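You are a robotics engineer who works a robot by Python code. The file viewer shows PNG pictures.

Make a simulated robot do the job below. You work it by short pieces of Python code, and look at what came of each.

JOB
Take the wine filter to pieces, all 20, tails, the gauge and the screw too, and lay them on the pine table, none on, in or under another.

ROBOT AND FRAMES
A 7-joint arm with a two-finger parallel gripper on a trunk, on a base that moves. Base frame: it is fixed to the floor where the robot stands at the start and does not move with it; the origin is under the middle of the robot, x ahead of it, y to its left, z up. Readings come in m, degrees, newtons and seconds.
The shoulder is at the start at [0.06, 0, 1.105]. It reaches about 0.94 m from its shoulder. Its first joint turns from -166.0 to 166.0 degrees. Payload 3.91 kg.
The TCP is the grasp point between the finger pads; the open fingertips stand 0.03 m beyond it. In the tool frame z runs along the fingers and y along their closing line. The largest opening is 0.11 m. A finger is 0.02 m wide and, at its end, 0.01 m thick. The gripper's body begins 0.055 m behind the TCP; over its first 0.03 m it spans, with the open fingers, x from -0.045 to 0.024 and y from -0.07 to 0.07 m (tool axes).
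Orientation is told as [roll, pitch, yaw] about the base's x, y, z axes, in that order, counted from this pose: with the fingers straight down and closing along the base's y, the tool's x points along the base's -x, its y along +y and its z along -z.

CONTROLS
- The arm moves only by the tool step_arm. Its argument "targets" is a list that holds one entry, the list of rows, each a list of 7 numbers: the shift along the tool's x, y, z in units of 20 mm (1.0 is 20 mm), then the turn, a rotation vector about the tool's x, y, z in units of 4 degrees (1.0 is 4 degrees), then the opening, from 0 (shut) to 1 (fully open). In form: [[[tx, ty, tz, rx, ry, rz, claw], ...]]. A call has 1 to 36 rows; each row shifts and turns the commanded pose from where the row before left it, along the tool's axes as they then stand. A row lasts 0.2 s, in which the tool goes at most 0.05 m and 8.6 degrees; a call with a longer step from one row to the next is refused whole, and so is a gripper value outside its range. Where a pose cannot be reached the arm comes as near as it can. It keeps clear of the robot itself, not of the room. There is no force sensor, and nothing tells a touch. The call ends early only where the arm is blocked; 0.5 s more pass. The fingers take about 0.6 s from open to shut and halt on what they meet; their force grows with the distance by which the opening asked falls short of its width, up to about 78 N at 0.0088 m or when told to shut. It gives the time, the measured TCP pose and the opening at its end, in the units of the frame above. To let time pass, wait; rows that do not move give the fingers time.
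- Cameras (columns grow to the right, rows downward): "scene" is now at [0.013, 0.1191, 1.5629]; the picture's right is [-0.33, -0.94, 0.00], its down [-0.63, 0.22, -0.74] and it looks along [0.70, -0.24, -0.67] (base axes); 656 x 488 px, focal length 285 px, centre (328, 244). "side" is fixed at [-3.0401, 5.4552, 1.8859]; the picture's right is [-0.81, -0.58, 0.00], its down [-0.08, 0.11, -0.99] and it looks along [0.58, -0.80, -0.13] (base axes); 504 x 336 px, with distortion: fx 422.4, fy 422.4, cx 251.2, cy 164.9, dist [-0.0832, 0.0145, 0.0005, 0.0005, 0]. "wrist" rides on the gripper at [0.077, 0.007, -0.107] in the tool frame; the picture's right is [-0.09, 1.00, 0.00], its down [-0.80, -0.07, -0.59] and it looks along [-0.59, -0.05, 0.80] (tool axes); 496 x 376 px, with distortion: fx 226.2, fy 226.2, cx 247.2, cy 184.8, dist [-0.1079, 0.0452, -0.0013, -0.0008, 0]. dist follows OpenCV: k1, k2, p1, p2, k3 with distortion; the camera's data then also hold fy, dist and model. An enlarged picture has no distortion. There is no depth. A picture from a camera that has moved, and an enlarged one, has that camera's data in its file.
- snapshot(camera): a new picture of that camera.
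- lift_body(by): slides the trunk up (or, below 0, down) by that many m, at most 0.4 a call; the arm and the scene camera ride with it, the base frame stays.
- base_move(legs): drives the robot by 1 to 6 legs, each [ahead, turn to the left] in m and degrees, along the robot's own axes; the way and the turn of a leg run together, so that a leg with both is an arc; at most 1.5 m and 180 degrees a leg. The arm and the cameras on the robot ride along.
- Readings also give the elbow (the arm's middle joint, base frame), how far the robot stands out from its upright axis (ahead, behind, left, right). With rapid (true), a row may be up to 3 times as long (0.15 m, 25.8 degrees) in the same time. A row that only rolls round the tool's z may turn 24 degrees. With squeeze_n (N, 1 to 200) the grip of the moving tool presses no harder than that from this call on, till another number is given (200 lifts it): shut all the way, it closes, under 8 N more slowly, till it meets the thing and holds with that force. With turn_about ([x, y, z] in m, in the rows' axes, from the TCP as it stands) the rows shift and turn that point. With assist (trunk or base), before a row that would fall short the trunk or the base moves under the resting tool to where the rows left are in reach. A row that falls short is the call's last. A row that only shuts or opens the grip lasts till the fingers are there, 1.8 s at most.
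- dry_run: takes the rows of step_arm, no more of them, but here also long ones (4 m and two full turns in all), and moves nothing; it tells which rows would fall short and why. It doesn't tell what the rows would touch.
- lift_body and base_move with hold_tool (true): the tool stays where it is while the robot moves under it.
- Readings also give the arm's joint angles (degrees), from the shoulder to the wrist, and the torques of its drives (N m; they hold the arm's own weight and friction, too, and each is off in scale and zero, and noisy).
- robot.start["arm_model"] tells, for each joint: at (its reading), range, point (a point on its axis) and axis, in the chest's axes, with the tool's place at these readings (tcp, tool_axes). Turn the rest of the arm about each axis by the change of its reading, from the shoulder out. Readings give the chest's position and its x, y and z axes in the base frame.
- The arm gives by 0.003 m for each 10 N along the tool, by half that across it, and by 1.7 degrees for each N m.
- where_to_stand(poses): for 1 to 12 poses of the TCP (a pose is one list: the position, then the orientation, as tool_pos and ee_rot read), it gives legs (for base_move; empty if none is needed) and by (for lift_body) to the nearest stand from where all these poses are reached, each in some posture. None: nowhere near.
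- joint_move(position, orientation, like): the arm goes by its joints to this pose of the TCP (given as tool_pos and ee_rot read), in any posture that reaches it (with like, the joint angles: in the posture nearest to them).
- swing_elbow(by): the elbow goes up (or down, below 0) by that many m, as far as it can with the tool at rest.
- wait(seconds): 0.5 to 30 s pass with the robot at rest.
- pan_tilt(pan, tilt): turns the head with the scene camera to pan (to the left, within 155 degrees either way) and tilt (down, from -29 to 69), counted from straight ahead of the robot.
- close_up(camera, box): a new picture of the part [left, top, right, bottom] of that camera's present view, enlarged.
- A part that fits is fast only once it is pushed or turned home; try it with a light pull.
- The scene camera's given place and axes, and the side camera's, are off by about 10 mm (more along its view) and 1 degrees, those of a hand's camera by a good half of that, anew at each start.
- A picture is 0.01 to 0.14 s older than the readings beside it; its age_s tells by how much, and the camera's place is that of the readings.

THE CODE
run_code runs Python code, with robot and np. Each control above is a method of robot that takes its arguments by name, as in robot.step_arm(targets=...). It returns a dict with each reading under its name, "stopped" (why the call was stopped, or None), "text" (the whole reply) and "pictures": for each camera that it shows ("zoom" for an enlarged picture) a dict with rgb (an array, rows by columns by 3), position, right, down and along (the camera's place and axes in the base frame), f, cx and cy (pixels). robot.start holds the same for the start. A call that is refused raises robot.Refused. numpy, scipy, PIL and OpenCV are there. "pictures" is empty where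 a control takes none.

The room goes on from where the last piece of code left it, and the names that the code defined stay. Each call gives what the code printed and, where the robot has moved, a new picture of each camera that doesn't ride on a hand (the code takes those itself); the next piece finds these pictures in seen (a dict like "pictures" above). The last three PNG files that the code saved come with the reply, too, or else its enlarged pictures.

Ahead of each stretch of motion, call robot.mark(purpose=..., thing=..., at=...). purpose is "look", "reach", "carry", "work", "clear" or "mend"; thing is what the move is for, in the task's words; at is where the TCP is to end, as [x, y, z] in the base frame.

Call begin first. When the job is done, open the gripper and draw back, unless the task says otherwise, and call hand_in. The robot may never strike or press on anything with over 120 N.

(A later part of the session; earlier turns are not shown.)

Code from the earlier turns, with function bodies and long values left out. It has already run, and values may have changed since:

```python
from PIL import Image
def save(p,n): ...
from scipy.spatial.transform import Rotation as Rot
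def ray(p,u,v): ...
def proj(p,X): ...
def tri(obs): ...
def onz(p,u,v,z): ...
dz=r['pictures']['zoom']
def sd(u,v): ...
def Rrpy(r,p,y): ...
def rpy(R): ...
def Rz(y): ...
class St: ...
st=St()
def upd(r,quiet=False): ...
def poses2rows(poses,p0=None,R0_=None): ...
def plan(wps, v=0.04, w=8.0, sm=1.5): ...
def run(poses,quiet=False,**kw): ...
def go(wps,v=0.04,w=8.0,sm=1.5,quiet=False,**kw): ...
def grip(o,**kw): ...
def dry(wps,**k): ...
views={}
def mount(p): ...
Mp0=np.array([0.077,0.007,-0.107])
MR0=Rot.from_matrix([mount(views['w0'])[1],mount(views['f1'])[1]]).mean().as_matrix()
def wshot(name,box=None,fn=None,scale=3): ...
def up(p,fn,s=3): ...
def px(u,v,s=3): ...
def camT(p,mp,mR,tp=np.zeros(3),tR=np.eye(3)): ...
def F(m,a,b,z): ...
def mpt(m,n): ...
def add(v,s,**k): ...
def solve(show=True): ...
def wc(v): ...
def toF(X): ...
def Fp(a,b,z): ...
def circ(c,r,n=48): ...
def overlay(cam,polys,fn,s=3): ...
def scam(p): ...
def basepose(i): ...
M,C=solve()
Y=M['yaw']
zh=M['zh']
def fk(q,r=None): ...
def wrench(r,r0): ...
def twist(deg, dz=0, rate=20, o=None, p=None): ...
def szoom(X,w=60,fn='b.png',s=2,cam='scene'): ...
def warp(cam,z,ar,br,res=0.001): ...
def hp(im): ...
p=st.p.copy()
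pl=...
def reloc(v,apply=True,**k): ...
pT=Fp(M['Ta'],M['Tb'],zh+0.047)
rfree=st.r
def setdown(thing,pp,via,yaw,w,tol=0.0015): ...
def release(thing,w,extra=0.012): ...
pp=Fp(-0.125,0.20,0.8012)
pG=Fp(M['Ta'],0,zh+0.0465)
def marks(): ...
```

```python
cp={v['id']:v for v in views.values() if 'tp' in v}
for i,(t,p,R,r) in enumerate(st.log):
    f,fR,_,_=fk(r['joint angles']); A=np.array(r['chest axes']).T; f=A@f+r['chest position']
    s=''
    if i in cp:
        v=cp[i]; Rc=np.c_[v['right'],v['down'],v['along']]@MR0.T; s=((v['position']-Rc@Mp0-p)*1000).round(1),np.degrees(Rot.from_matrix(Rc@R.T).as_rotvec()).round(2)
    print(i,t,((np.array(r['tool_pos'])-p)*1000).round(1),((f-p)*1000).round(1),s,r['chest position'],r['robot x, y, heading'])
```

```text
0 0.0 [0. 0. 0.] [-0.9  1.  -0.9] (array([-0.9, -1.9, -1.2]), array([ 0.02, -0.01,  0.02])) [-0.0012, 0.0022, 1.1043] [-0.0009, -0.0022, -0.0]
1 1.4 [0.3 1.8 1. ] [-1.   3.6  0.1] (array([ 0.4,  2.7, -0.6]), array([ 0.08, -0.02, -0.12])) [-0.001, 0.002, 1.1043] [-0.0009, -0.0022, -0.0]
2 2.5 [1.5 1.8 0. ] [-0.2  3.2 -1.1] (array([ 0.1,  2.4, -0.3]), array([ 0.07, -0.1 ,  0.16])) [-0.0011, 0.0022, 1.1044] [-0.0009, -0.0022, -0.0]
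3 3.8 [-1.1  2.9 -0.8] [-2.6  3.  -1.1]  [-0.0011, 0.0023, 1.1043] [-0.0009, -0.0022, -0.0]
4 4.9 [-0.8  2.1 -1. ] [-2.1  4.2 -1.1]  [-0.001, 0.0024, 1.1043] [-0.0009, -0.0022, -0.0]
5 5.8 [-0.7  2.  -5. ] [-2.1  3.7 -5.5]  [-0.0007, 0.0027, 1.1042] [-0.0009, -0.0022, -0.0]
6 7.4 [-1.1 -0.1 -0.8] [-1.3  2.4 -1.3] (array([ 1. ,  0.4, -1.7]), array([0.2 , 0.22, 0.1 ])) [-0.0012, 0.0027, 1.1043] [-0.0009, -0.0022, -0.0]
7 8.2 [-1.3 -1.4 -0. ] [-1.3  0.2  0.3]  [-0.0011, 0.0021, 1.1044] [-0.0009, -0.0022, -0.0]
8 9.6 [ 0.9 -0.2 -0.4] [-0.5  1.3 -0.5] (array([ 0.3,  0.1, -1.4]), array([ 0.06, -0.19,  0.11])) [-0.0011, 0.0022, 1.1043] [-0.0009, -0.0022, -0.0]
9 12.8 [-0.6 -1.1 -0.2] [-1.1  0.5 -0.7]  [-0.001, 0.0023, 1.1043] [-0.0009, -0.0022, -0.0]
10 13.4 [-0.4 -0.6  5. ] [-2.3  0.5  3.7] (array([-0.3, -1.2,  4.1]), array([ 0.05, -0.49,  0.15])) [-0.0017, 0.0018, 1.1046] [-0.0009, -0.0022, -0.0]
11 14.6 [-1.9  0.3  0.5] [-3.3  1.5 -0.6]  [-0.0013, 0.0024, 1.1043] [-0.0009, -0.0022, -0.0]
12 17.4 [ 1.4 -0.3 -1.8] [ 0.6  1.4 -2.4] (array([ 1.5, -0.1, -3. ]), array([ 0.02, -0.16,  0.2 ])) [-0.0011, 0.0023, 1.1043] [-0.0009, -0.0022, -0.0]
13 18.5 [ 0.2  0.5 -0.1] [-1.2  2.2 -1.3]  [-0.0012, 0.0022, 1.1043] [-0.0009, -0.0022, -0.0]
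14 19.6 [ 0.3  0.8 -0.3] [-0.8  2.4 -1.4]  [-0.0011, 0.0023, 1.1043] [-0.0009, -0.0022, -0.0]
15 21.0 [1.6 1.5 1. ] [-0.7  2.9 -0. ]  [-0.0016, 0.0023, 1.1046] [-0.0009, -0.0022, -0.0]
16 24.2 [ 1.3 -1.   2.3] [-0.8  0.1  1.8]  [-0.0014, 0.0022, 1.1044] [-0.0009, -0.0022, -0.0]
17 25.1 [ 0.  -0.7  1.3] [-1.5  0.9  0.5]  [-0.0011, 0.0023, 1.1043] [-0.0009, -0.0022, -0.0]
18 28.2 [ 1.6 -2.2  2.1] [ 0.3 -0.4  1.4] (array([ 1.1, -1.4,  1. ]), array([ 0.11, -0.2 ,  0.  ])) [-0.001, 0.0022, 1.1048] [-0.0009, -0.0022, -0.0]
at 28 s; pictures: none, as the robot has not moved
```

```python
def meas(r):
    f=fk(r['joint angles'])[0]; A=np.array(r['chest axes']).T; f=A@(f+[0.0012,-0.00155,0.0007])+r['chest position']
    return (f+np.array(r['tool_pos']))/2
def basepose(i):
    t,cp,cR,r=st.log[i]; return meas(r),Rrpy(*r['ee_rot'])
def upd(r,quiet=False):
    st.r=r; st.mp=meas(r); st.mR=Rrpy(*r['ee_rot'])
    e=(st.mp-st.p)*1000; er=np.degrees(Rot.from_matrix(st.mR@st.R.T).as_rotvec())
    st.log.append((r['clock'],st.p.copy(),st.R.copy(),r))
    if not quiet or r['stopped']:
        print('t',r['clock'],'F',toF(st.mp),'rot',r['ee_rot'],'open',r['opening'],'err',e.round(1),er.round(1),'\n   q',r['joint angles'],'tau',r['joint torques'],'STOP '+str(r['stopped']) if r['stopped'] else '')
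st.mp=meas(st.r)
add('i1',3,tailL=(745,508),studL=(1106,568),hFL=(1224,838),glass=(344,655))
add('j1',2,studL=(937,297),studR=(182,468),vent=(412,593),hFL=(974,485),glass=(496,325))
add('t',3) 
M,C=solve(); Y=M['yaw']; zh=M['zh']
def settle(target,o=None,**kw):
    # last fine correction, made together with the next grip order
    d=np.array(target)-st.mp; return run([(st.p+d*0.8,st.R,st.o)]+([(st.p+d*0.8,st.R,o)] if o is not None else []),**kw)
pG=Fp(M['Ta'],0,zh+0.0465)
d=(st.p-st.mp)*0.5
go([(pG+d+[0,0,0.03],None,None,0.02),(pG+d,None,None,0.02)]); rfree=st.r; print((st.mp-pG)*1000)
settle(pG,0,squeeze_n=25); print(wrench(st.r,rfree),(st.mp-pG)*1000)
robot.mark(purpose='work',thing='sight glass',at=list(pG+[0,0,0.005]))
run(twist(60,dz=0.005,rate=15)); print(wrench(st.r,rfree),(st.mp-pG)*1000)
wshot('t',[170,85,330,205],'a.png',2);
```

```text
{'x': 0.6241, 'y': 0.0092, 'yaw': -19.1003, 'Ha': 0.069, 'Hb': 0.1044, 'zh': 0.8798, 'Sb': 0.0895, 'zs': 0.8928, 'Ta': -0.0391, 'Tb': 0.0458, 'zt': 0.9233, 'Va': 0.0374, 'Vb': -0.0417, 'zv': 0.9124, 'Ga': 0.0352, 'Gb': 0.0292, 'zg': 0.9248, 'zgl': 0.9332, 'Pa': 0.0765, 'Pb': 0.1044, 'z1': 0.8674, 'dzs': 0.0179, 'fw': 0.009}
sd [0.0008 0.0006 0.1928 0.0003 0.0004 0.0011] mount [0.0225 0.5352 2.7991] [-0.5875  0.0862 -0.498 ] [0.5418 0.4266 0.6118] scene [ 5.5403  0.134  -7.7202] [ 1.3043 -0.0571  1.1866] 
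poses [[ 0.5 -0.5 -0.2 -0.8  0.1  0.4]
 [ 0.3  0.1  0.   0.4  0.7 -1.4]
 [ 0.  -0.2  0.4  0.4 -0.2  1.2]
 [-0.2  0.   0.1  0.6 -1.2 -1.4]
 [-1.   0.6 -0.3 -0.4  0.2  0.5]]
[(('w0b', 'hNR'), array([0.7, 3.3])), (('w0b', 'studR'), array([2.7, 2.4])), (('w0b', 'gauge'), array([-0.1,  2.4])), (('dz', 'vent'), array([2.5, 0.4])), (('dz', 'hNL'), array([-2.9,  2.7])), (('g1', 'glass'), array([0. , 2.4])), (('g1f', 'studL'), array([2.4, 1.5])), (('i1', 'studL'), array([3. , 0.9])), (('i1', 'glass'), array([ 0.1, -3.8])), (('f1a', (-0.01, -0.0301, 0.03)), array([ 0.1, -3.2])), (('g1', (0.01, 0.0156, 0.03)), array([-2.5,  0.4]))] 58.7015480721507
t 29.3 F [-0.0383 -0.0002  0.9249] rot [0.1, -0.2, -29.2] open 0.0353 err [ 1.5 -1.5 -0.4] [-0.  -0.2 -0.1] 
   q [-5.0, 39.9, -3.8, 99.9, 3.9, 40.2, 28.3] tau [0.96, -20.89, 1.38, -7.39, 0.19, 0.03, 0.05] 
[ 0.698  -0.5003 -1.4385]
t 31.1 F [-0.0396  0.0005  0.9268] rot [0.1, -0.2, -29.1] open 0.0226 err [ 1.  -0.8  0.3] [-0.  -0.2 -0. ] 
   q [-5.3, 39.7, -3.9, 100.1, 3.8, 40.3, 28.5] tau [1.15, -21.75, 1.4, -8.7, 0.25, -0.03, 0.03] 
[ 3.4  -0.16  1.66  0.16  0.64  0.02] [-0.3323  0.6094  0.4517]
t 33.2 F [-0.0399  0.0005  0.9303] rot [0.1, 0.2, 31.1] open 0.0224 err [ 0.7 -0.7 -1.1] [-0.   0.2  0.2] 
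   q [5.6, 39.7, 11.0, 100.0, -10.7, 41.4, -20.1] tau [1.97, -19.7, 2.16, -7.12, 0.03, 0.27, 0.05] 
[ 1.47 -0.39 -1.61 -0.    0.52  0.02] [-0.6231  0.697   3.9877]
at 33 s; pictures: scene, side, a.png
```

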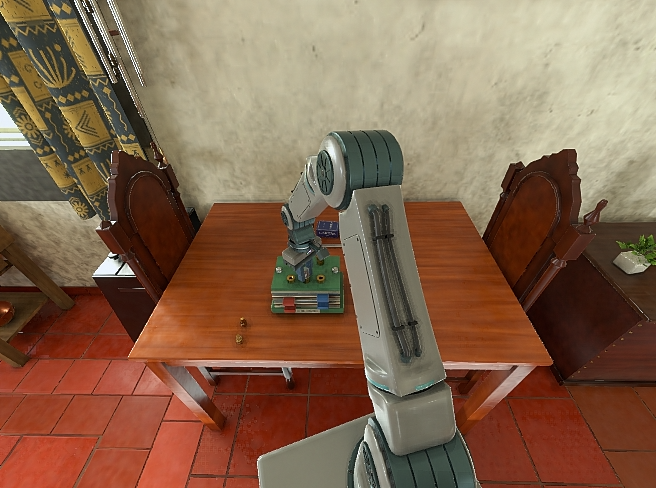

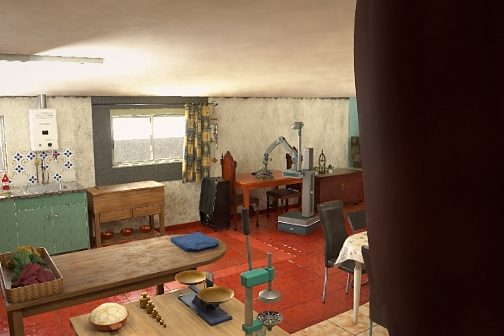

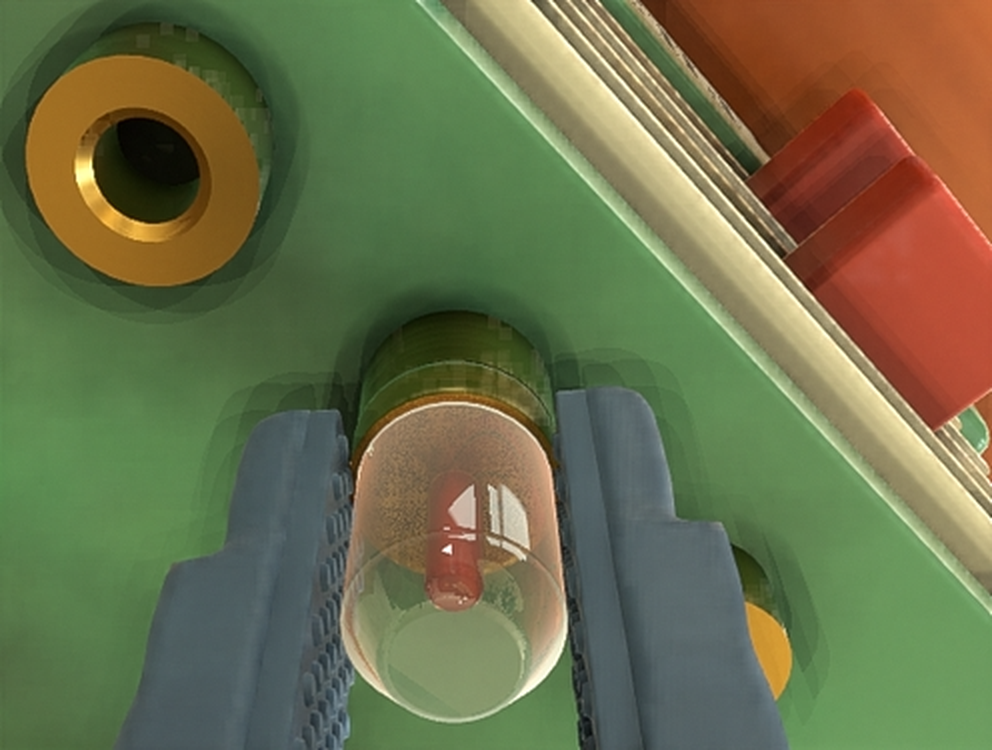

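```python
c=wc('t'); print(px(452,664,2),[(dz_,proj(c,Fp(M['Ta'],0,M['zgl']+dz_)).round(1)) for dz_ in (0,0.002,0.004)])
wshot('k1',[212,120,272,165],'a.png',3)
szoom(Fp(M['Ta'],0,0.9),40);szoom(Fp(M['Ta'],0,0.9),12,'c.png',2,'side');
```

```text
(225.75, 331.75) [(0, array([[221. , 325.6]])), (0.002, array([[220.9, 332.1]])), (0.004, array([[220.8, 338.8]]))]
at 33 s; pictures: a.png, b.png, c.png
```

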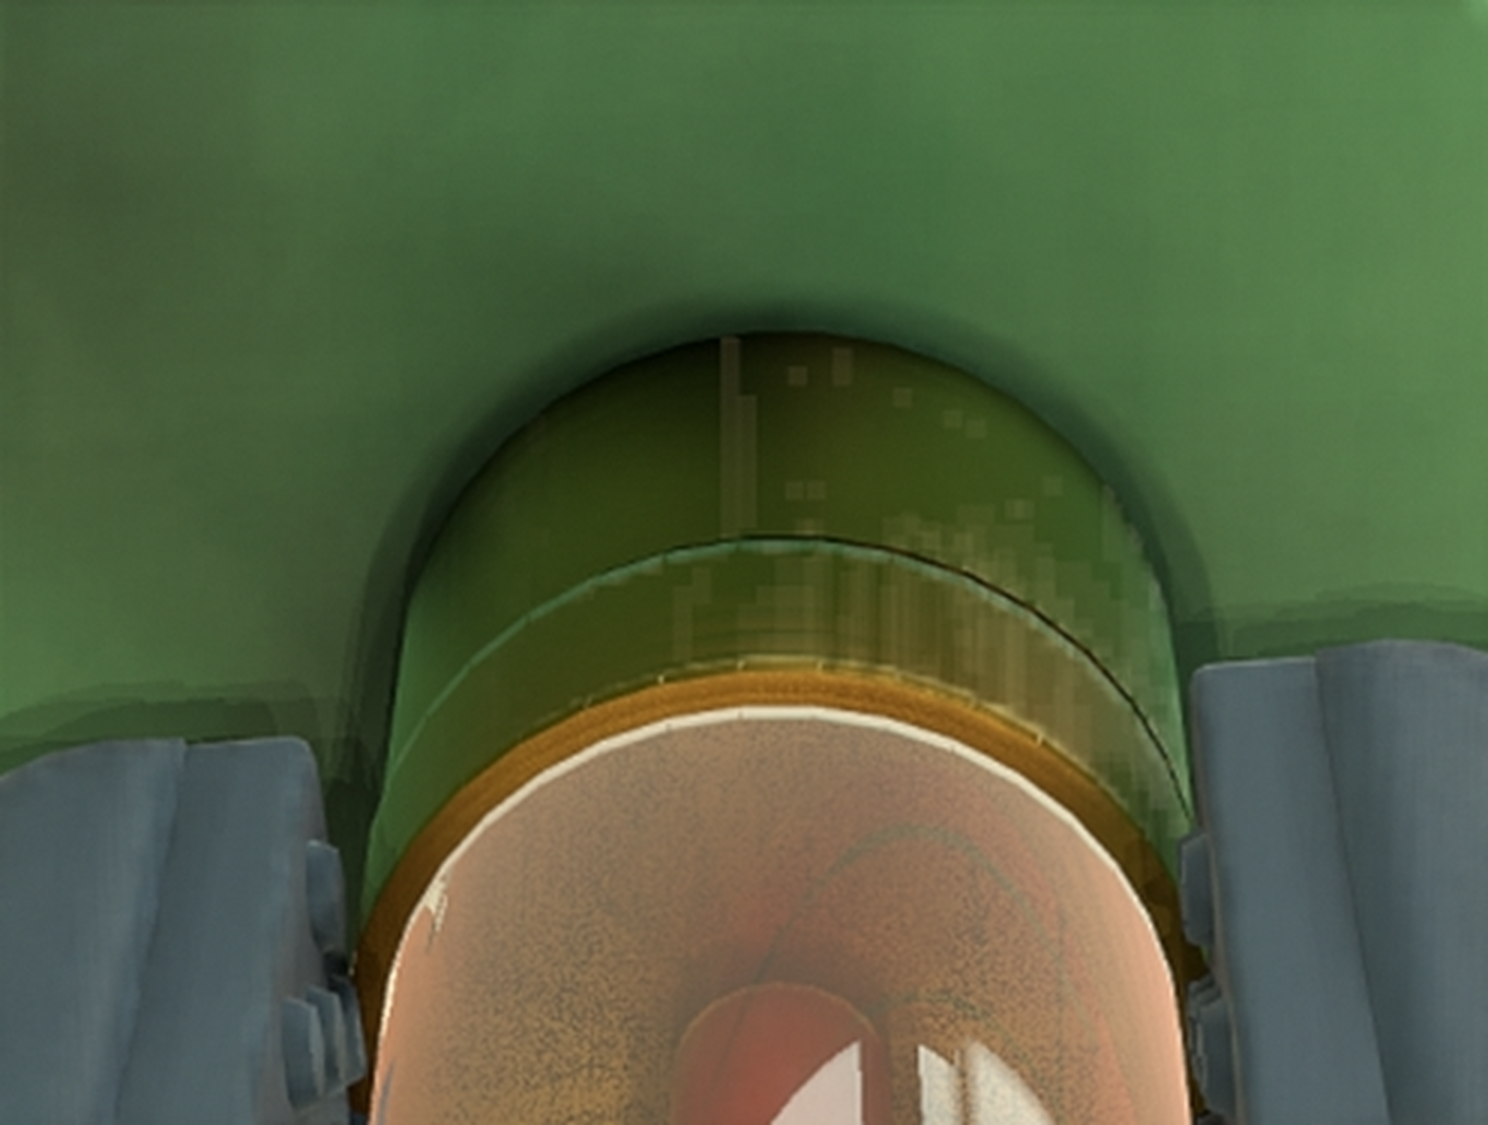

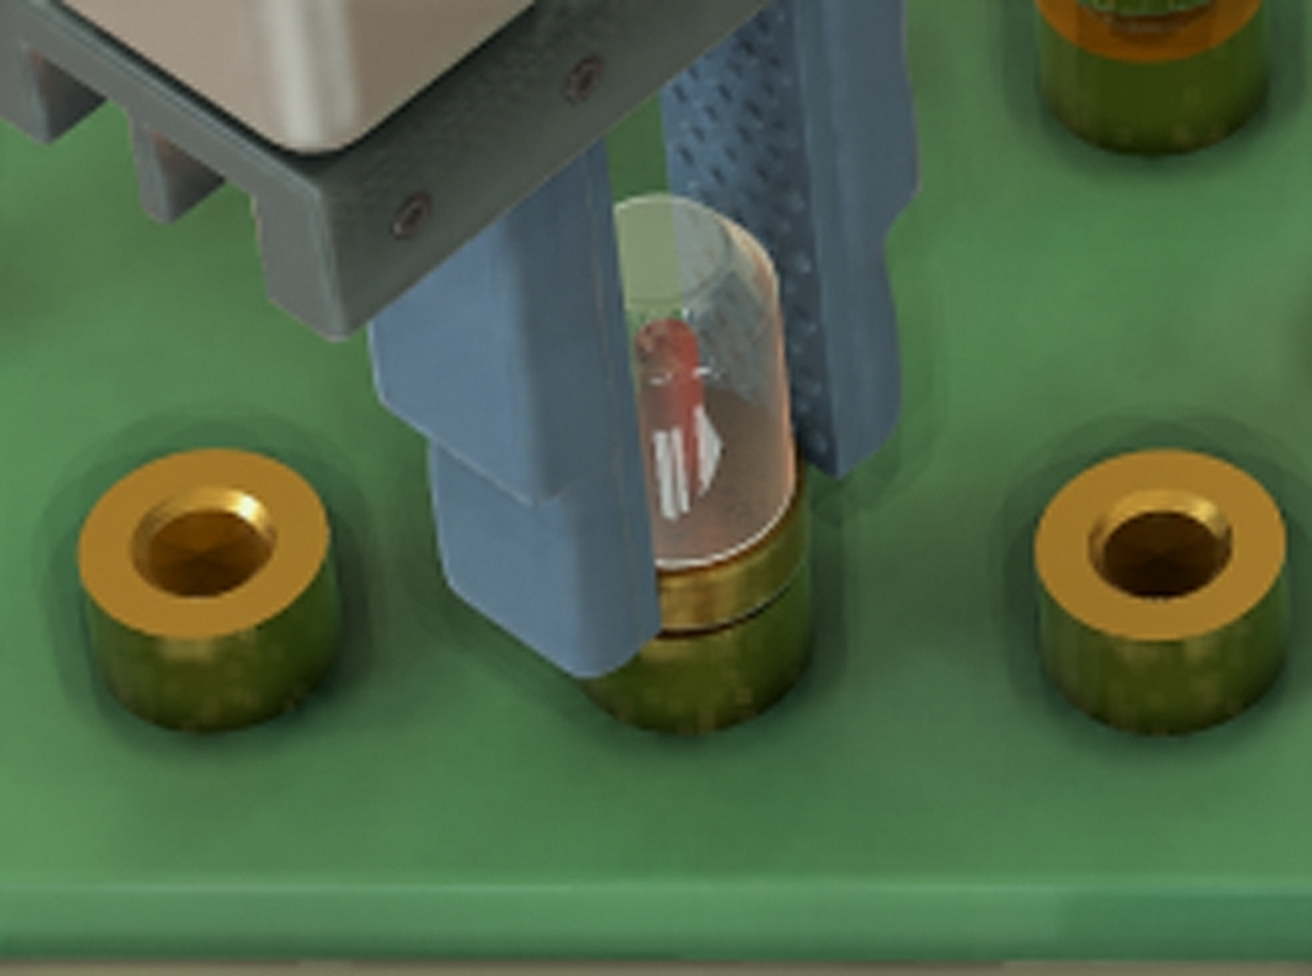

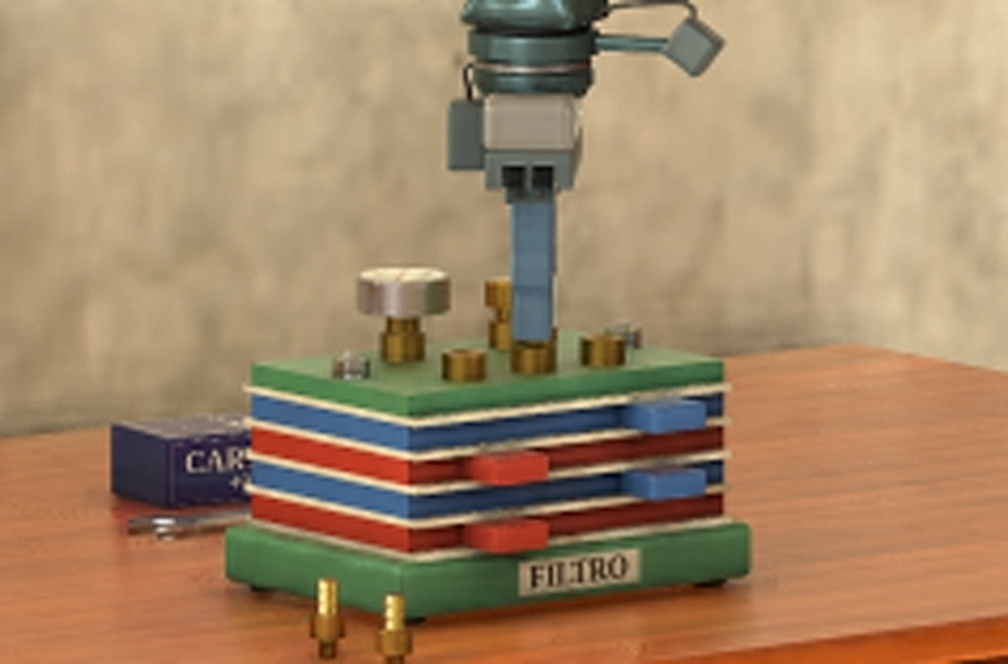

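```python
r1=st.r
go([(st.p+[0,0,0.004],None,None,0.003)],sm=1,squeeze_n=35); print(wrench(st.r,r1),(st.mp-pG)*1000)
szoom(Fp(M['Ta'],0,0.9),40,s=1); wshot('t',[170,85,330,205],'a.png',2);
```

```text
t 34.0 F [-0.0405  0.0001  0.9336] rot [0.1, 0.1, 31.1] open 0.0222 err [ 0.1 -0.8 -1.8] [0.  0.1 0.2] 
   q [5.7, 39.3, 11.1, 100.1, -10.6, 41.6, -20.3] tau [2.57, -19.51, 2.34, -7.51, 0.05, 0.53, -0.02] 
[ 2.31 -0.69  0.42  0.26  0.76  0.08] [-1.2602  0.5848  7.3036]
at 34 s; pictures: scene, side, b.png, a.png
```

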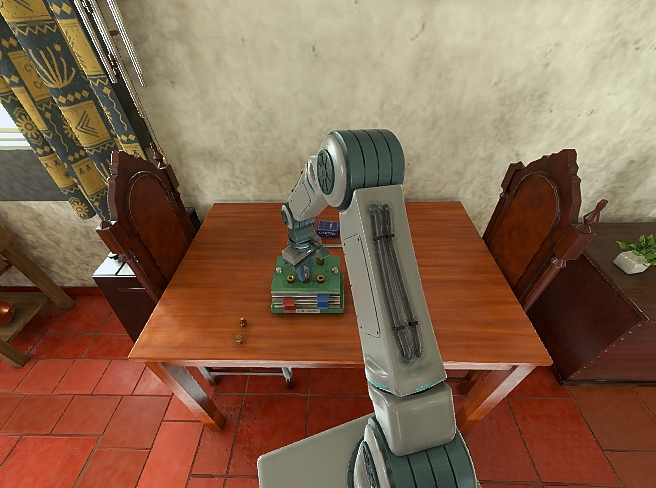

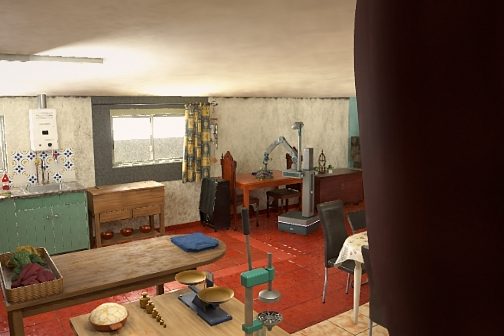

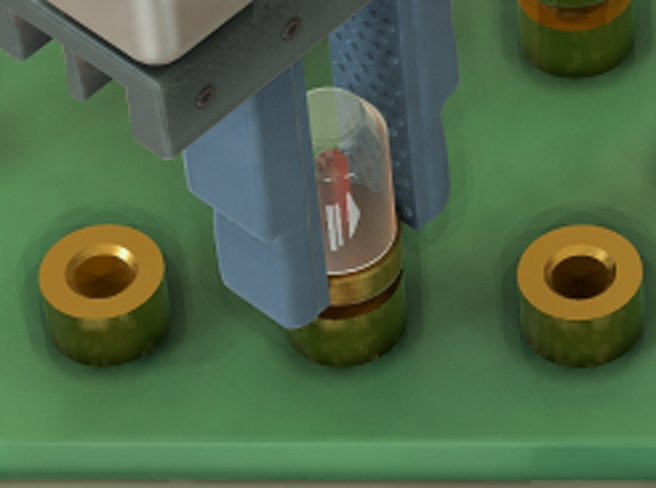

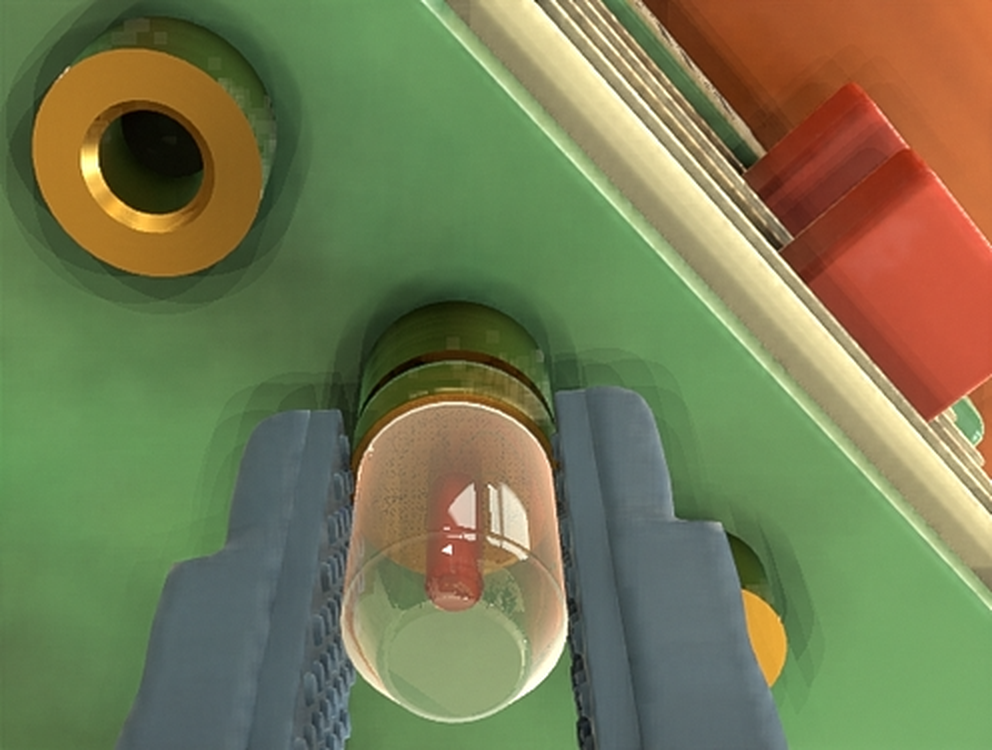

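```python
pp=Fp(-0.07,0.20,0.8045)
robot.mark(purpose='carry',thing='sight glass',at=list(pp))
go([(st.p+[0,0,0.035],None,None,0.02),(Fp(-0.07,0.20,0.965),Rz(Y+15),None),(pp+[0,0,0.05],None,None),(pp+[0,0,0.012],None,None,0.025)])
z=szoom(st.mp-[0,0,0.03],10,'c.png',2,'side'); print(z['f'], 'mm per px',(st.mp-z['position'])@z['along']/z['f']*500)
```

```text
t 37.1 F [-0.0704  0.1979  0.816 ] rot [0.3, 0.0, -3.9] open 0.0222 err [-1.1 -1.8 -0.5] [ 0.3 -0.   0.2] 
   q [-19.7, 59.9, 2.5, 79.8, -3.2, 40.3, 27.3] tau [1.23, -24.68, 1.8, -8.33, 0.17, 0.11, 0.02] 
6232.2 mm per px 0.5194947460560152
at 37 s; pictures: scene, side, c.png
```

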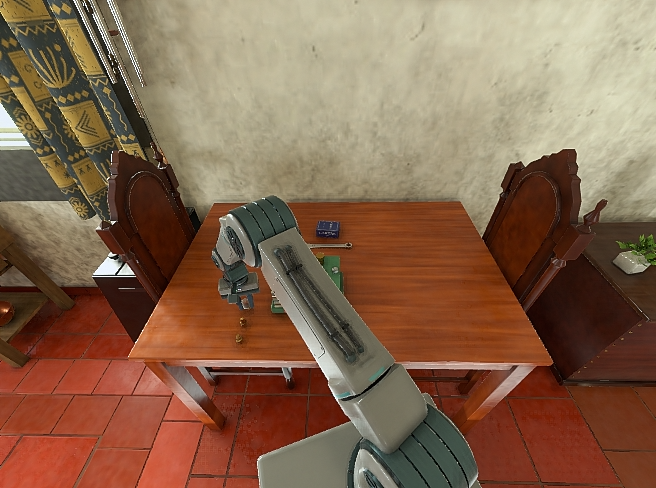

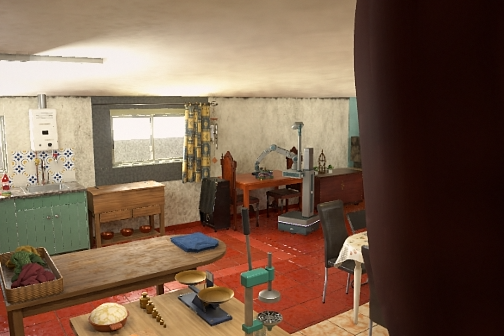

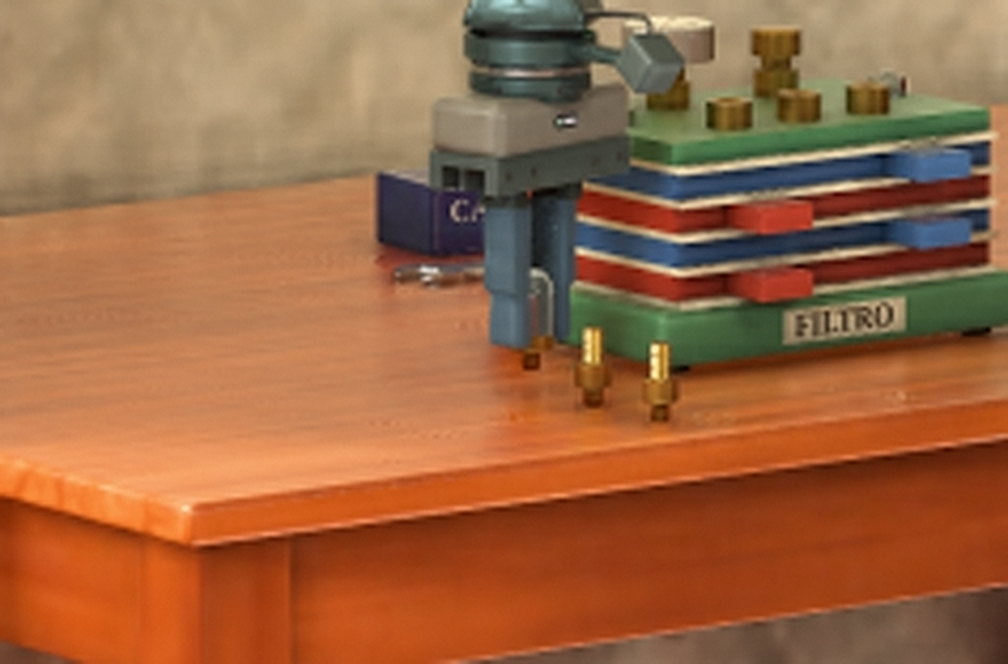

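```python
r0=st.r; p=st.p.copy(); p[2]=0.8042
go([(p,None,None,0.006)],sm=1); w=wrench(st.r,r0); print(w)
assert w[2]<-1.5 or st.mp[2]-st.p[2]>0.0003
release('sight glass',0.0225,0.014)
pG=Fp(M['Ga'],M['Gb'],0.940)
robot.mark(purpose='reach',thing='gauge',at=list(pG))
go([(st.p+[0,0,0.07],None,None,0.03),(Fp(-0.05,0.18,0.97),Rz(Y+5),0.05),(pG+[0,0,0.05],Rz(Y-10),0.066),(pG+[0,0,0.025],None,None,0.02),(pG,None,None,0.015)])
print((st.mp-pG)*1000)
wshot('t',[130,85,360,245]); overlay(wc('t'),marks(),'a.png',2); szoom(Fp(-0.12,0.2,0.78),90,s=1);
```

```text
t 38.2 F [-0.0709  0.1997  0.8047] rot [0.3, -0.1, -3.9] open 0.0222 err [-1.  -0.   0.5] [ 0.3 -0.1  0.2] 
   q [-19.8, 61.3, 2.5, 79.1, -3.2, 39.5, 27.4] tau [1.27, -22.34, 1.81, -7.42, 0.16, -0.04, -0.01] 
[-0.06 -0.1  -4.11  0.11 -0.14  0.03]
t 43.7 F [0.0349 0.0286 0.9408] rot [-0.2, 0.1, -29.1] open 0.0666 err [-0.5 -0.5  0.8] [-0.1  0.2  0. ] 
   q [-4.7, 48.2, -3.7, 79.7, 3.3, 52.5, 29.3] tau [1.16, -23.57, 1.12, -8.58, 0.15, 0.02, 0.01] 
[-0.5425 -0.4633  0.798 ]
at 44 s; pictures: scene, side, a.png, b.png
```

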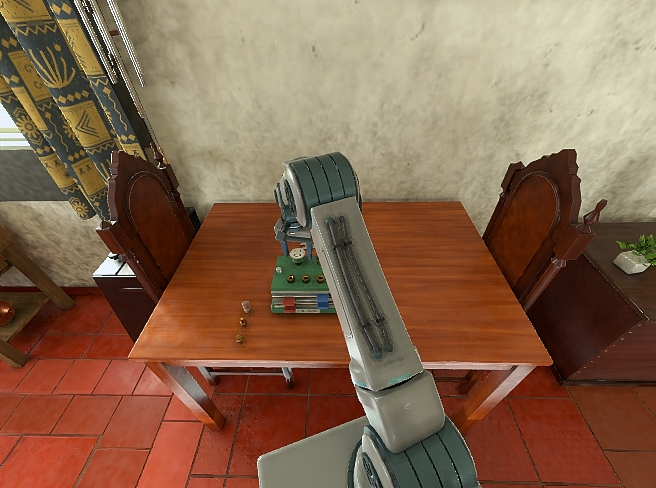

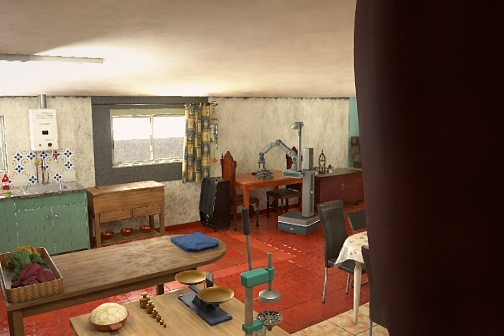

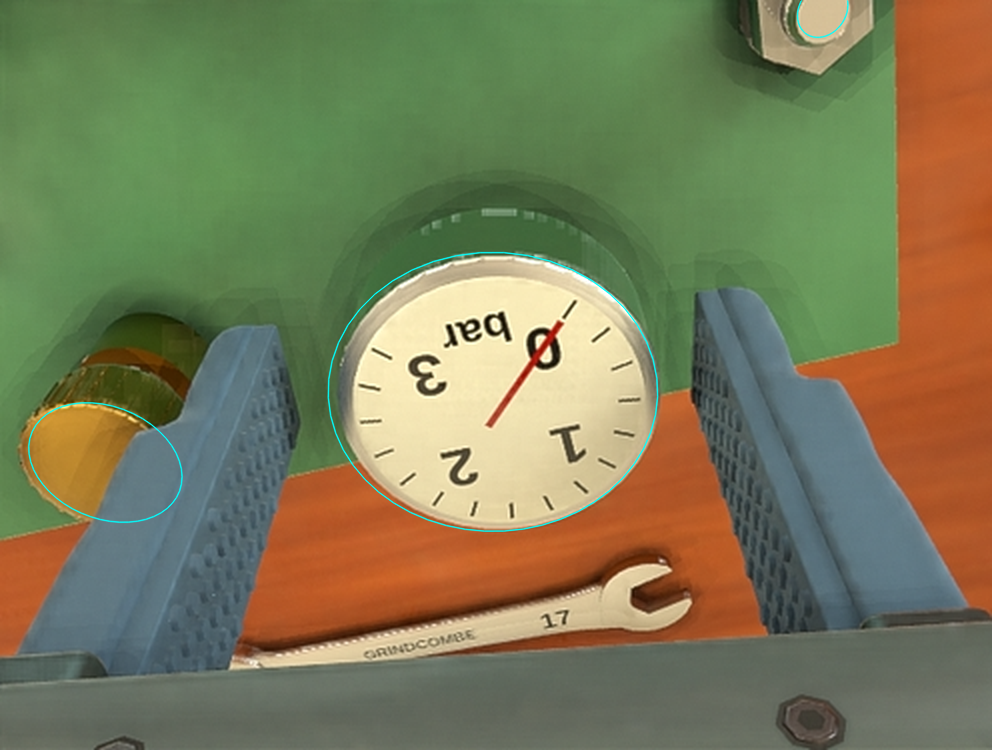

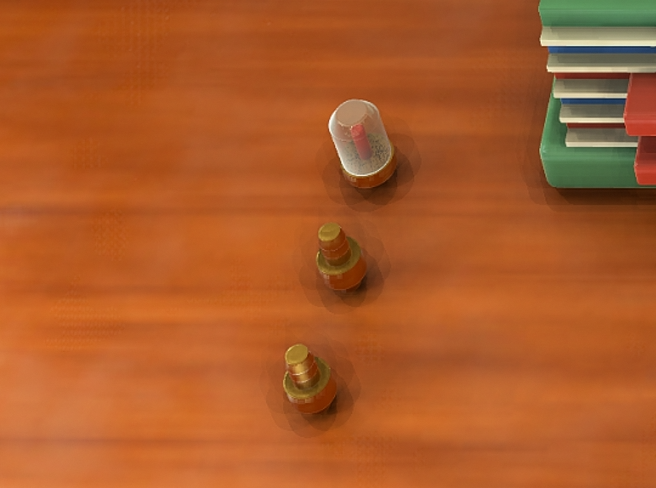

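```python
rfree=st.r; pG=Fp(M['Ga'],M['Gb']+0.0007,0.940)
settle(pG,0,squeeze_n=35); print(wrench(st.r,rfree),(st.mp-pG)*1000)
robot.mark(purpose='work',thing='gauge',at=list(pG+[0,0,0.004]))
run(twist(60,dz=0.004,rate=15)); print(wrench(st.r,rfree),(st.mp-pG)*1000)
wshot('t',[130,85,360,245],'a.png',2); szoom(Fp(M['Ga'],0,0.9),12,'c.png',2,'side');
```

```text
t 45.3 F [0.035  0.0302 0.9399] rot [-0.2, 0.1, -29.2] open 0.0483 err [-0.5  0.1  0.6] [-0.1  0.2 -0.1] 
   q [-4.7, 48.4, -3.7, 79.5, 3.4, 52.4, 29.4] tau [2.63, -22.98, -0.07, -8.12, -0.33, 0.27, 0.06] 
[ 0.06 -2.22 -0.49 -0.17  0.26 -0.05] [-0.1123  0.3462 -0.0772]
t 46.7 F [0.0362 0.0292 0.94  ] rot [-0.3, 0.0, 31.1] open 0.0483 err [ 0.3 -1.2 -3.3] [-0.3 -0.2  0.2] 
   q [3.8, 48.5, 10.2, 79.9, -9.9, 52.4, -22.1] tau [3.06, -27.43, 2.19, -10.78, -0.31, 0.61, 0.05] 
[ 2.35 -1.36  7.57 -0.17  0.99 -0.02] [ 0.6765 -0.9549  0.0476]
at 47 s; pictures: scene, side, a.png, c.png
```

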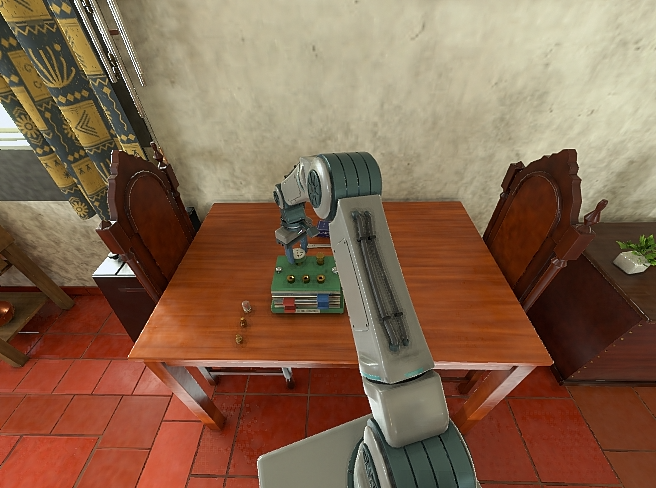

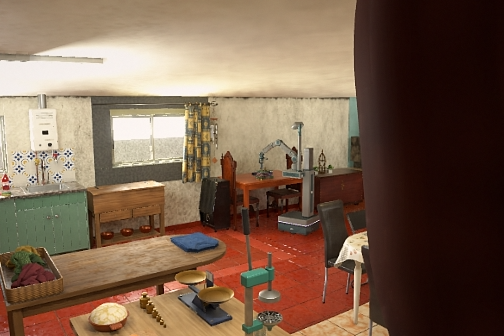

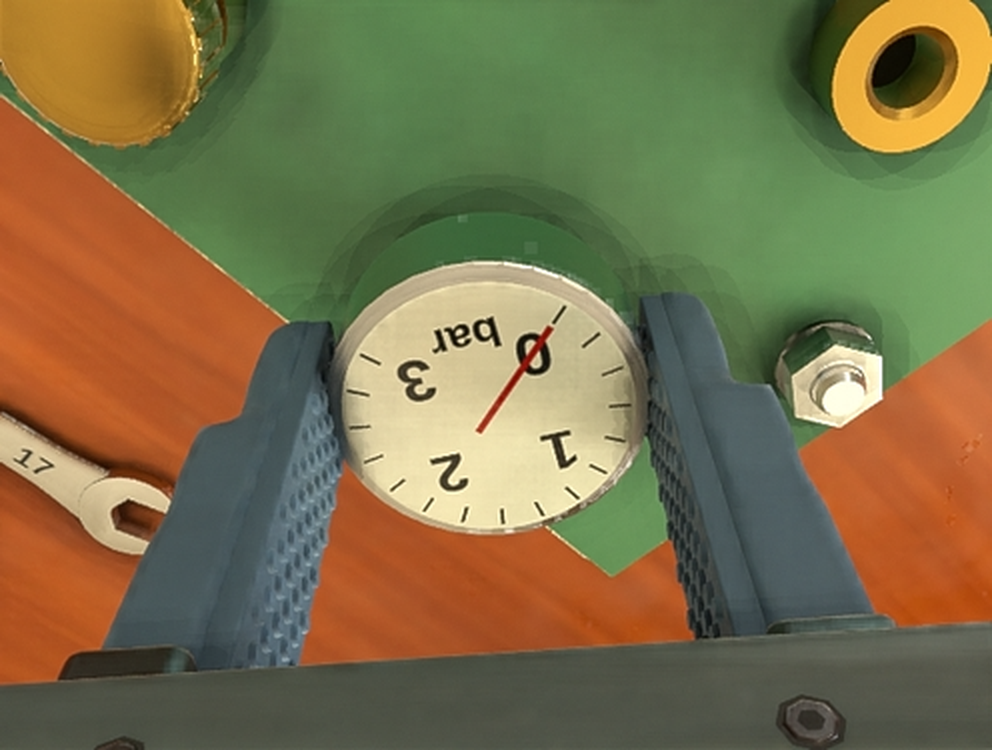

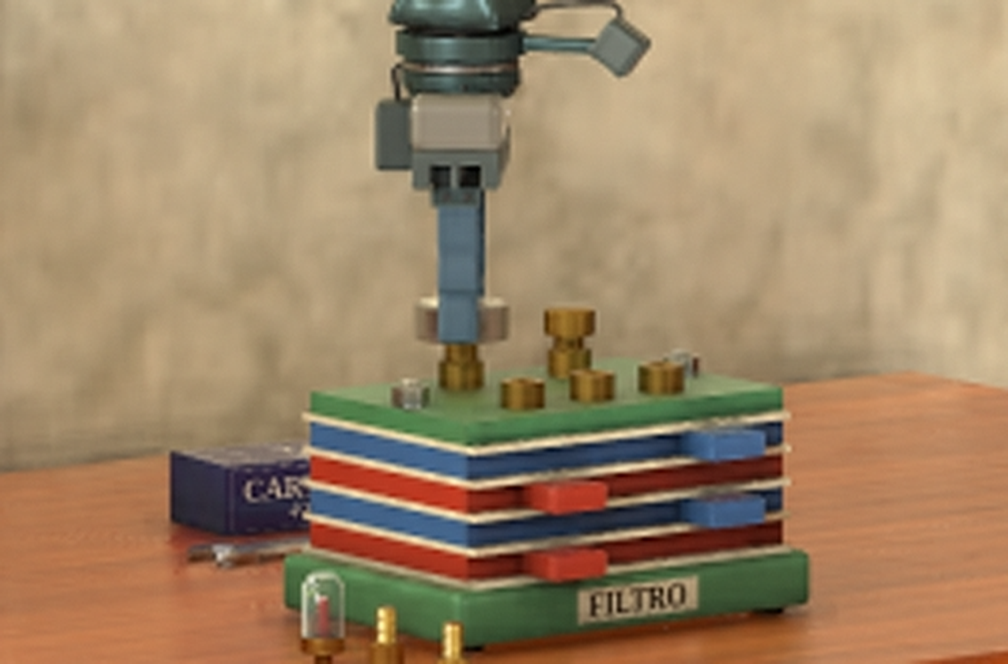

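```python
run(twist(120,dz=0.0005,rate=20)); print(wrench(st.r,rfree),(st.mp-pG)*1000)
print([l for l in st.r['text'].split('\n') if 'allow' in l])
wshot('t',[130,85,360,245],'a.png',2); szoom(Fp(M['Ga'],0,0.9),12,'c.png',2,'side');
```

```text
t 48.4 F [0.0376 0.0291 0.941 ] rot [-0.1, 0.0, 151.0] open 0.0483 err [ 1.6 -1.8 -2.8] [ 0.1 -0.   0.1] 
   q [20.2, 54.2, 38.2, 79.9, -36.0, 58.2, -125.5] tau [4.0, -27.42, 6.11, -11.14, -0.7, 0.27, 0.03] 
[ 0.22 -1.24  8.84 -0.22 -0.07  0.04] [ 2.0171 -1.5303  1.0167]
["joints allow a turn about the tool's z of: [350.0, -60.0]"]
at 48 s; pictures: scene, side, a.png, c.png
```

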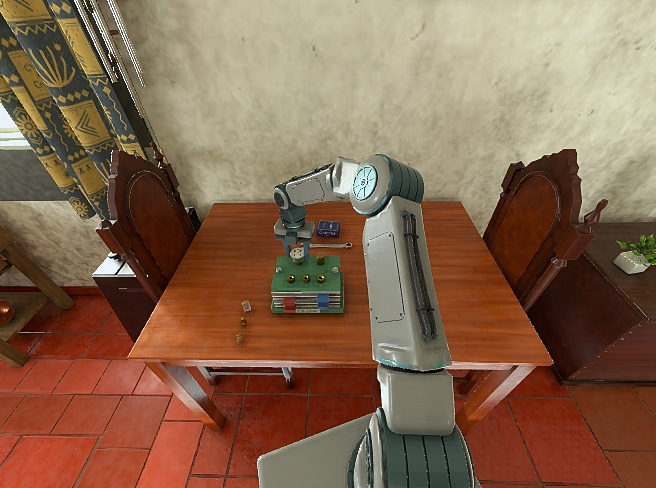

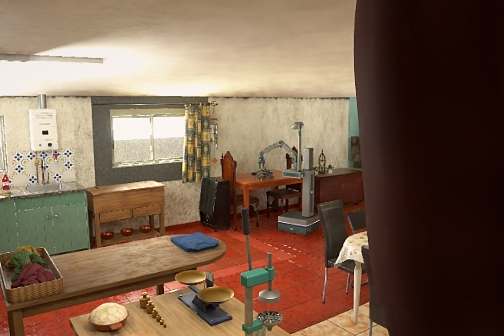

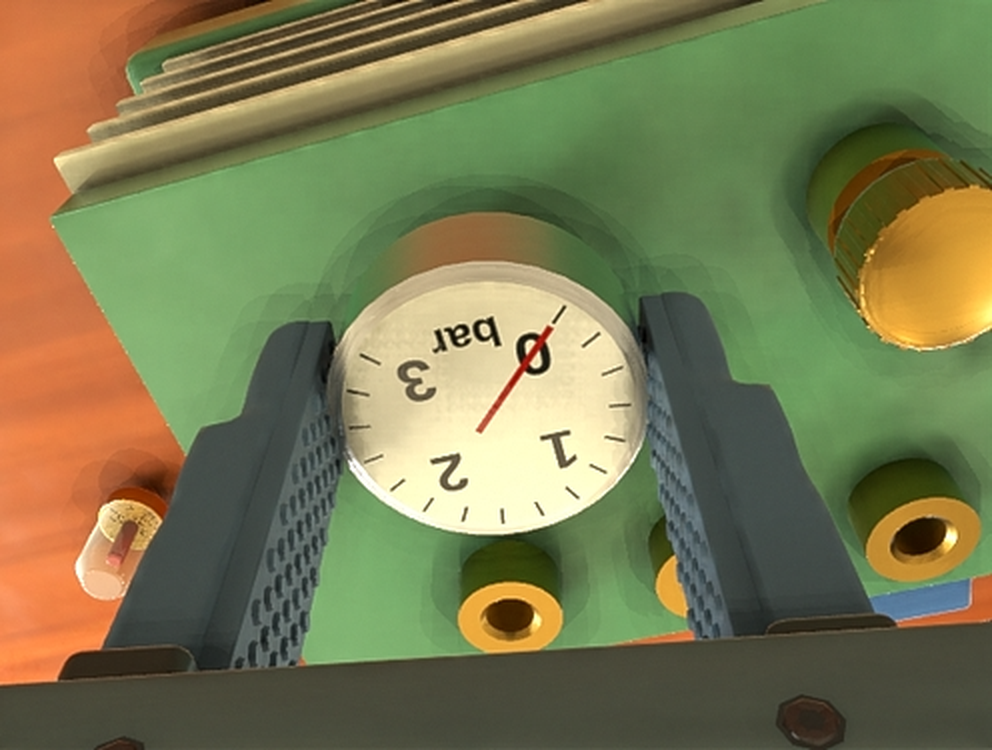

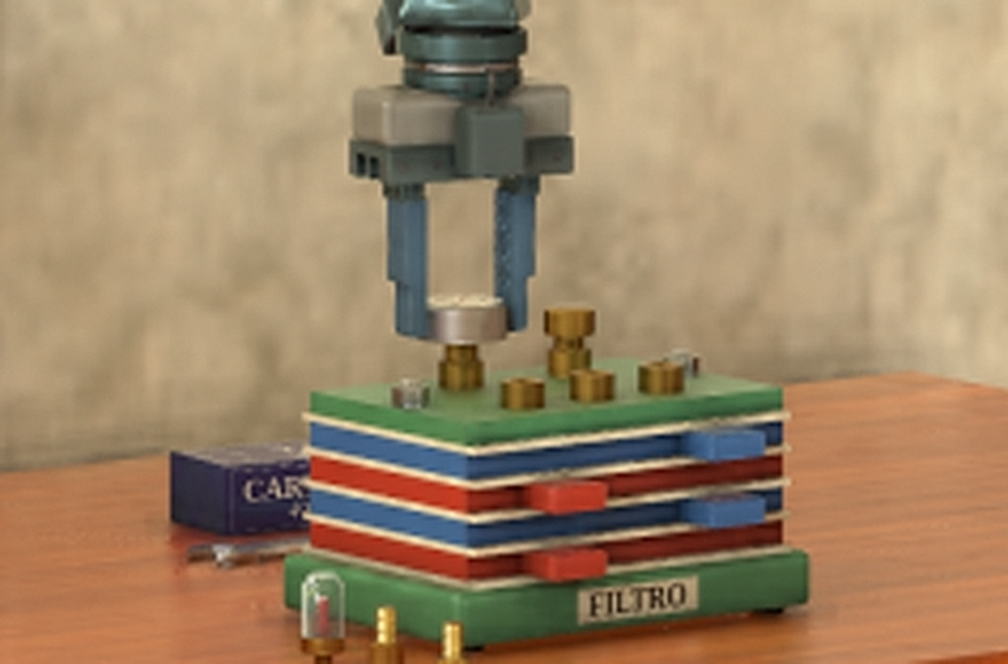

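```python
n=robot.close_up(camera='side',box=[240,140,300,185])['pictures']['zoom']
def crop(p,x0,y0,x1,y1,s=12): return Image.fromarray(p['rgb'][y0:y1,x0:x1]).resize(((x1-x0)*s,(y1-y0)*s),Image.BICUBIC)
A=crop(dz,172,198,228,232);B=crop(n,172,198,228,232); im=Image.new('RGB',(A.width*2,A.height)); im.paste(A,(0,0)); im.paste(B,(A.width,0)); im.save('a.png')
for p in (dz,n): print(p['rgb'][200:230,187:193].astype(float).mean(1)[:,2].round())
szoom(Fp(M['Ga'],M['Gb'],0.9),40);
```

```text
[117. 157. 180. 149. 125. 141. 111. 117. 117. 115. 111. 110. 123.  85.  31.  27.  31.  29.  28.  28.  30.  30.  27.  28.  44.  64.  70.  73.  76.  81.]
[110. 142. 159. 154. 129. 108. 116. 116. 114. 114. 115. 117. 129.  68.  25.  27.  34.  32.  27.  28.  30.  30.  28.  29.  44.  63.  67.  71.  73.  78.]
at 48 s; pictures: a.png, b.png
```

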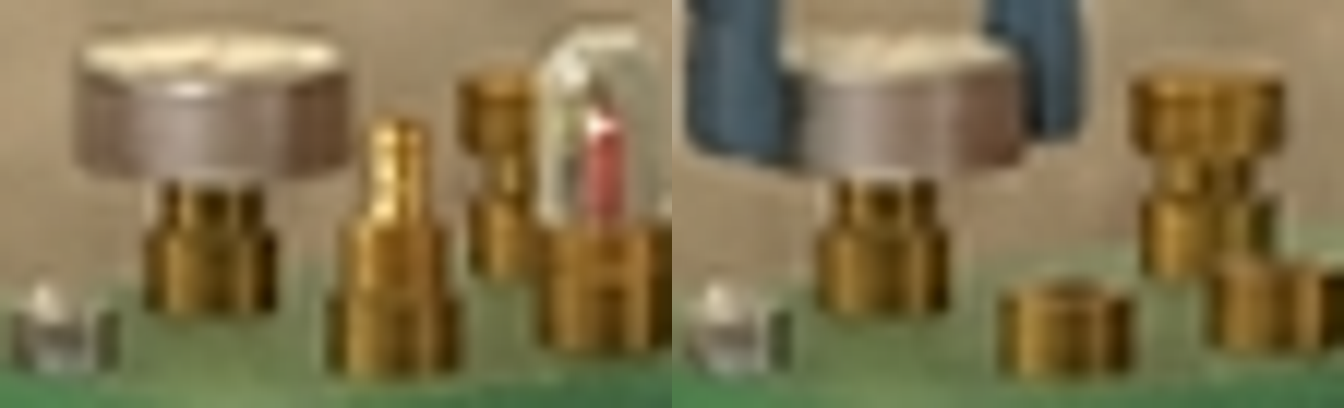

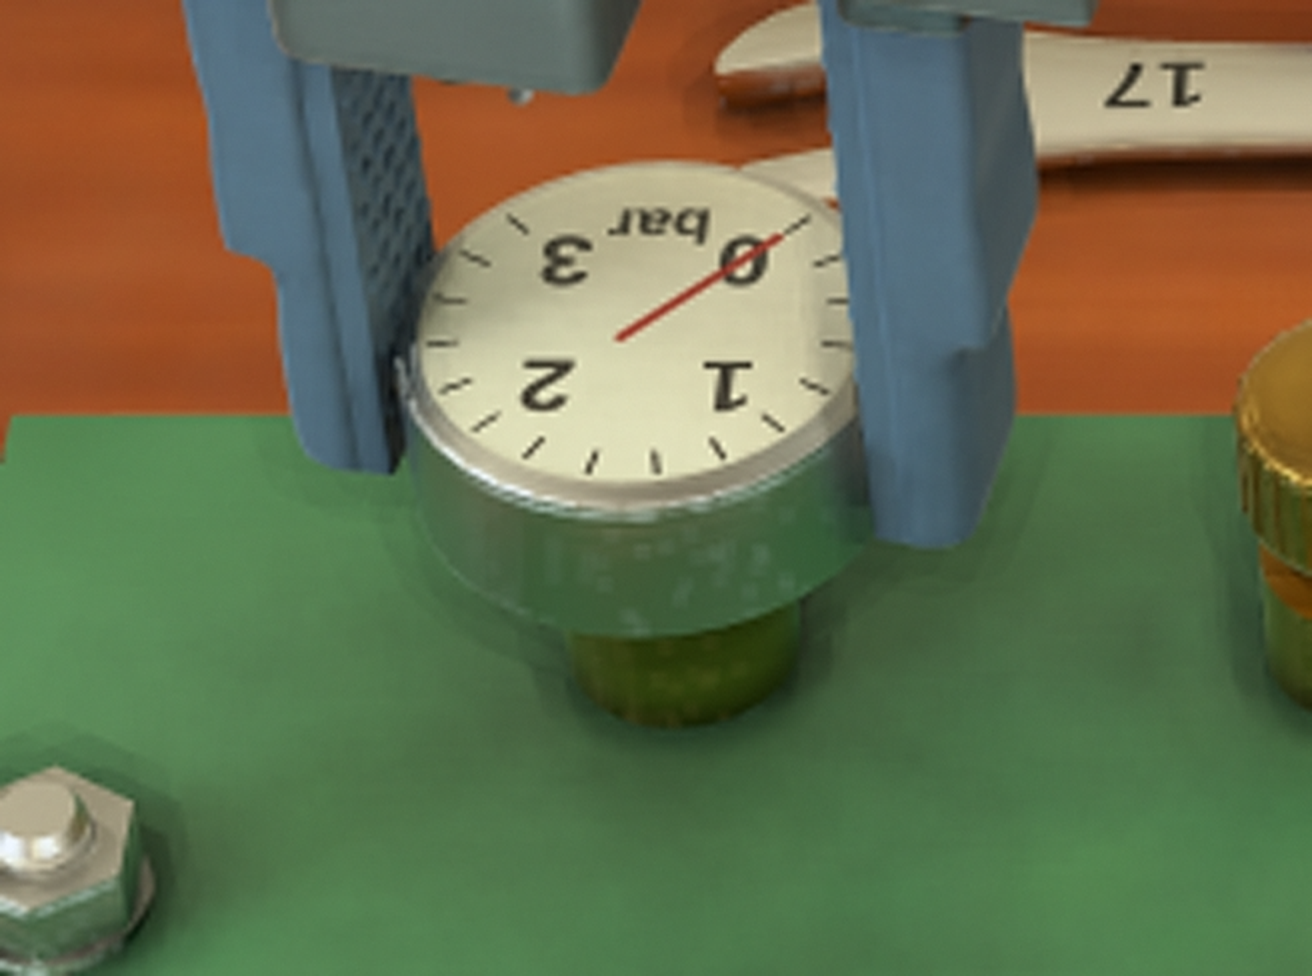

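```python
run(twist(30,dz=0.003,rate=12)); print(wrench(st.r,rfree),(st.mp-pG)*1000)
n=robot.close_up(camera='side',box=[240,140,300,185])['pictures']['zoom']
def cmp(n):
    A=crop(dz,140,190,285,300,5);B=crop(n,140,190,285,300,5); im=Image.new('RGB',(A.width*2,A.height)); im.paste(A,(0,0)); im.paste(B,(A.width,0)); im.save('a.png')
cmp(n); print(n['rgb'][200:230,187:193].astype(float).mean(1)[:,2].round())
```

```text
t 49.6 F [0.0377 0.0295 0.9415] rot [-0.1, -0.1, -179.0] open 0.0483 err [ 1.8 -1.4 -5.4] [0.1 0.1 0.1] 
   q [23.1, 56.2, 44.0, 79.9, -41.4, 60.4, -152.5] tau [4.08, -30.72, 8.28, -12.27, -0.76, 0.31, -0.04] 
[-2.07 -1.5  15.59 -0.14 -0.55  0.11] [ 2.2203 -1.1745  1.4684]
[105. 127. 136. 133. 118. 104. 113. 112. 109. 109. 106. 109. 112.  44.  20.  28.  33.  32.  27.  28.  30.  31.  28.  30.  42.  61.  66.  68.  70.  75.]
at 50 s; pictures: scene, side, a.png
```

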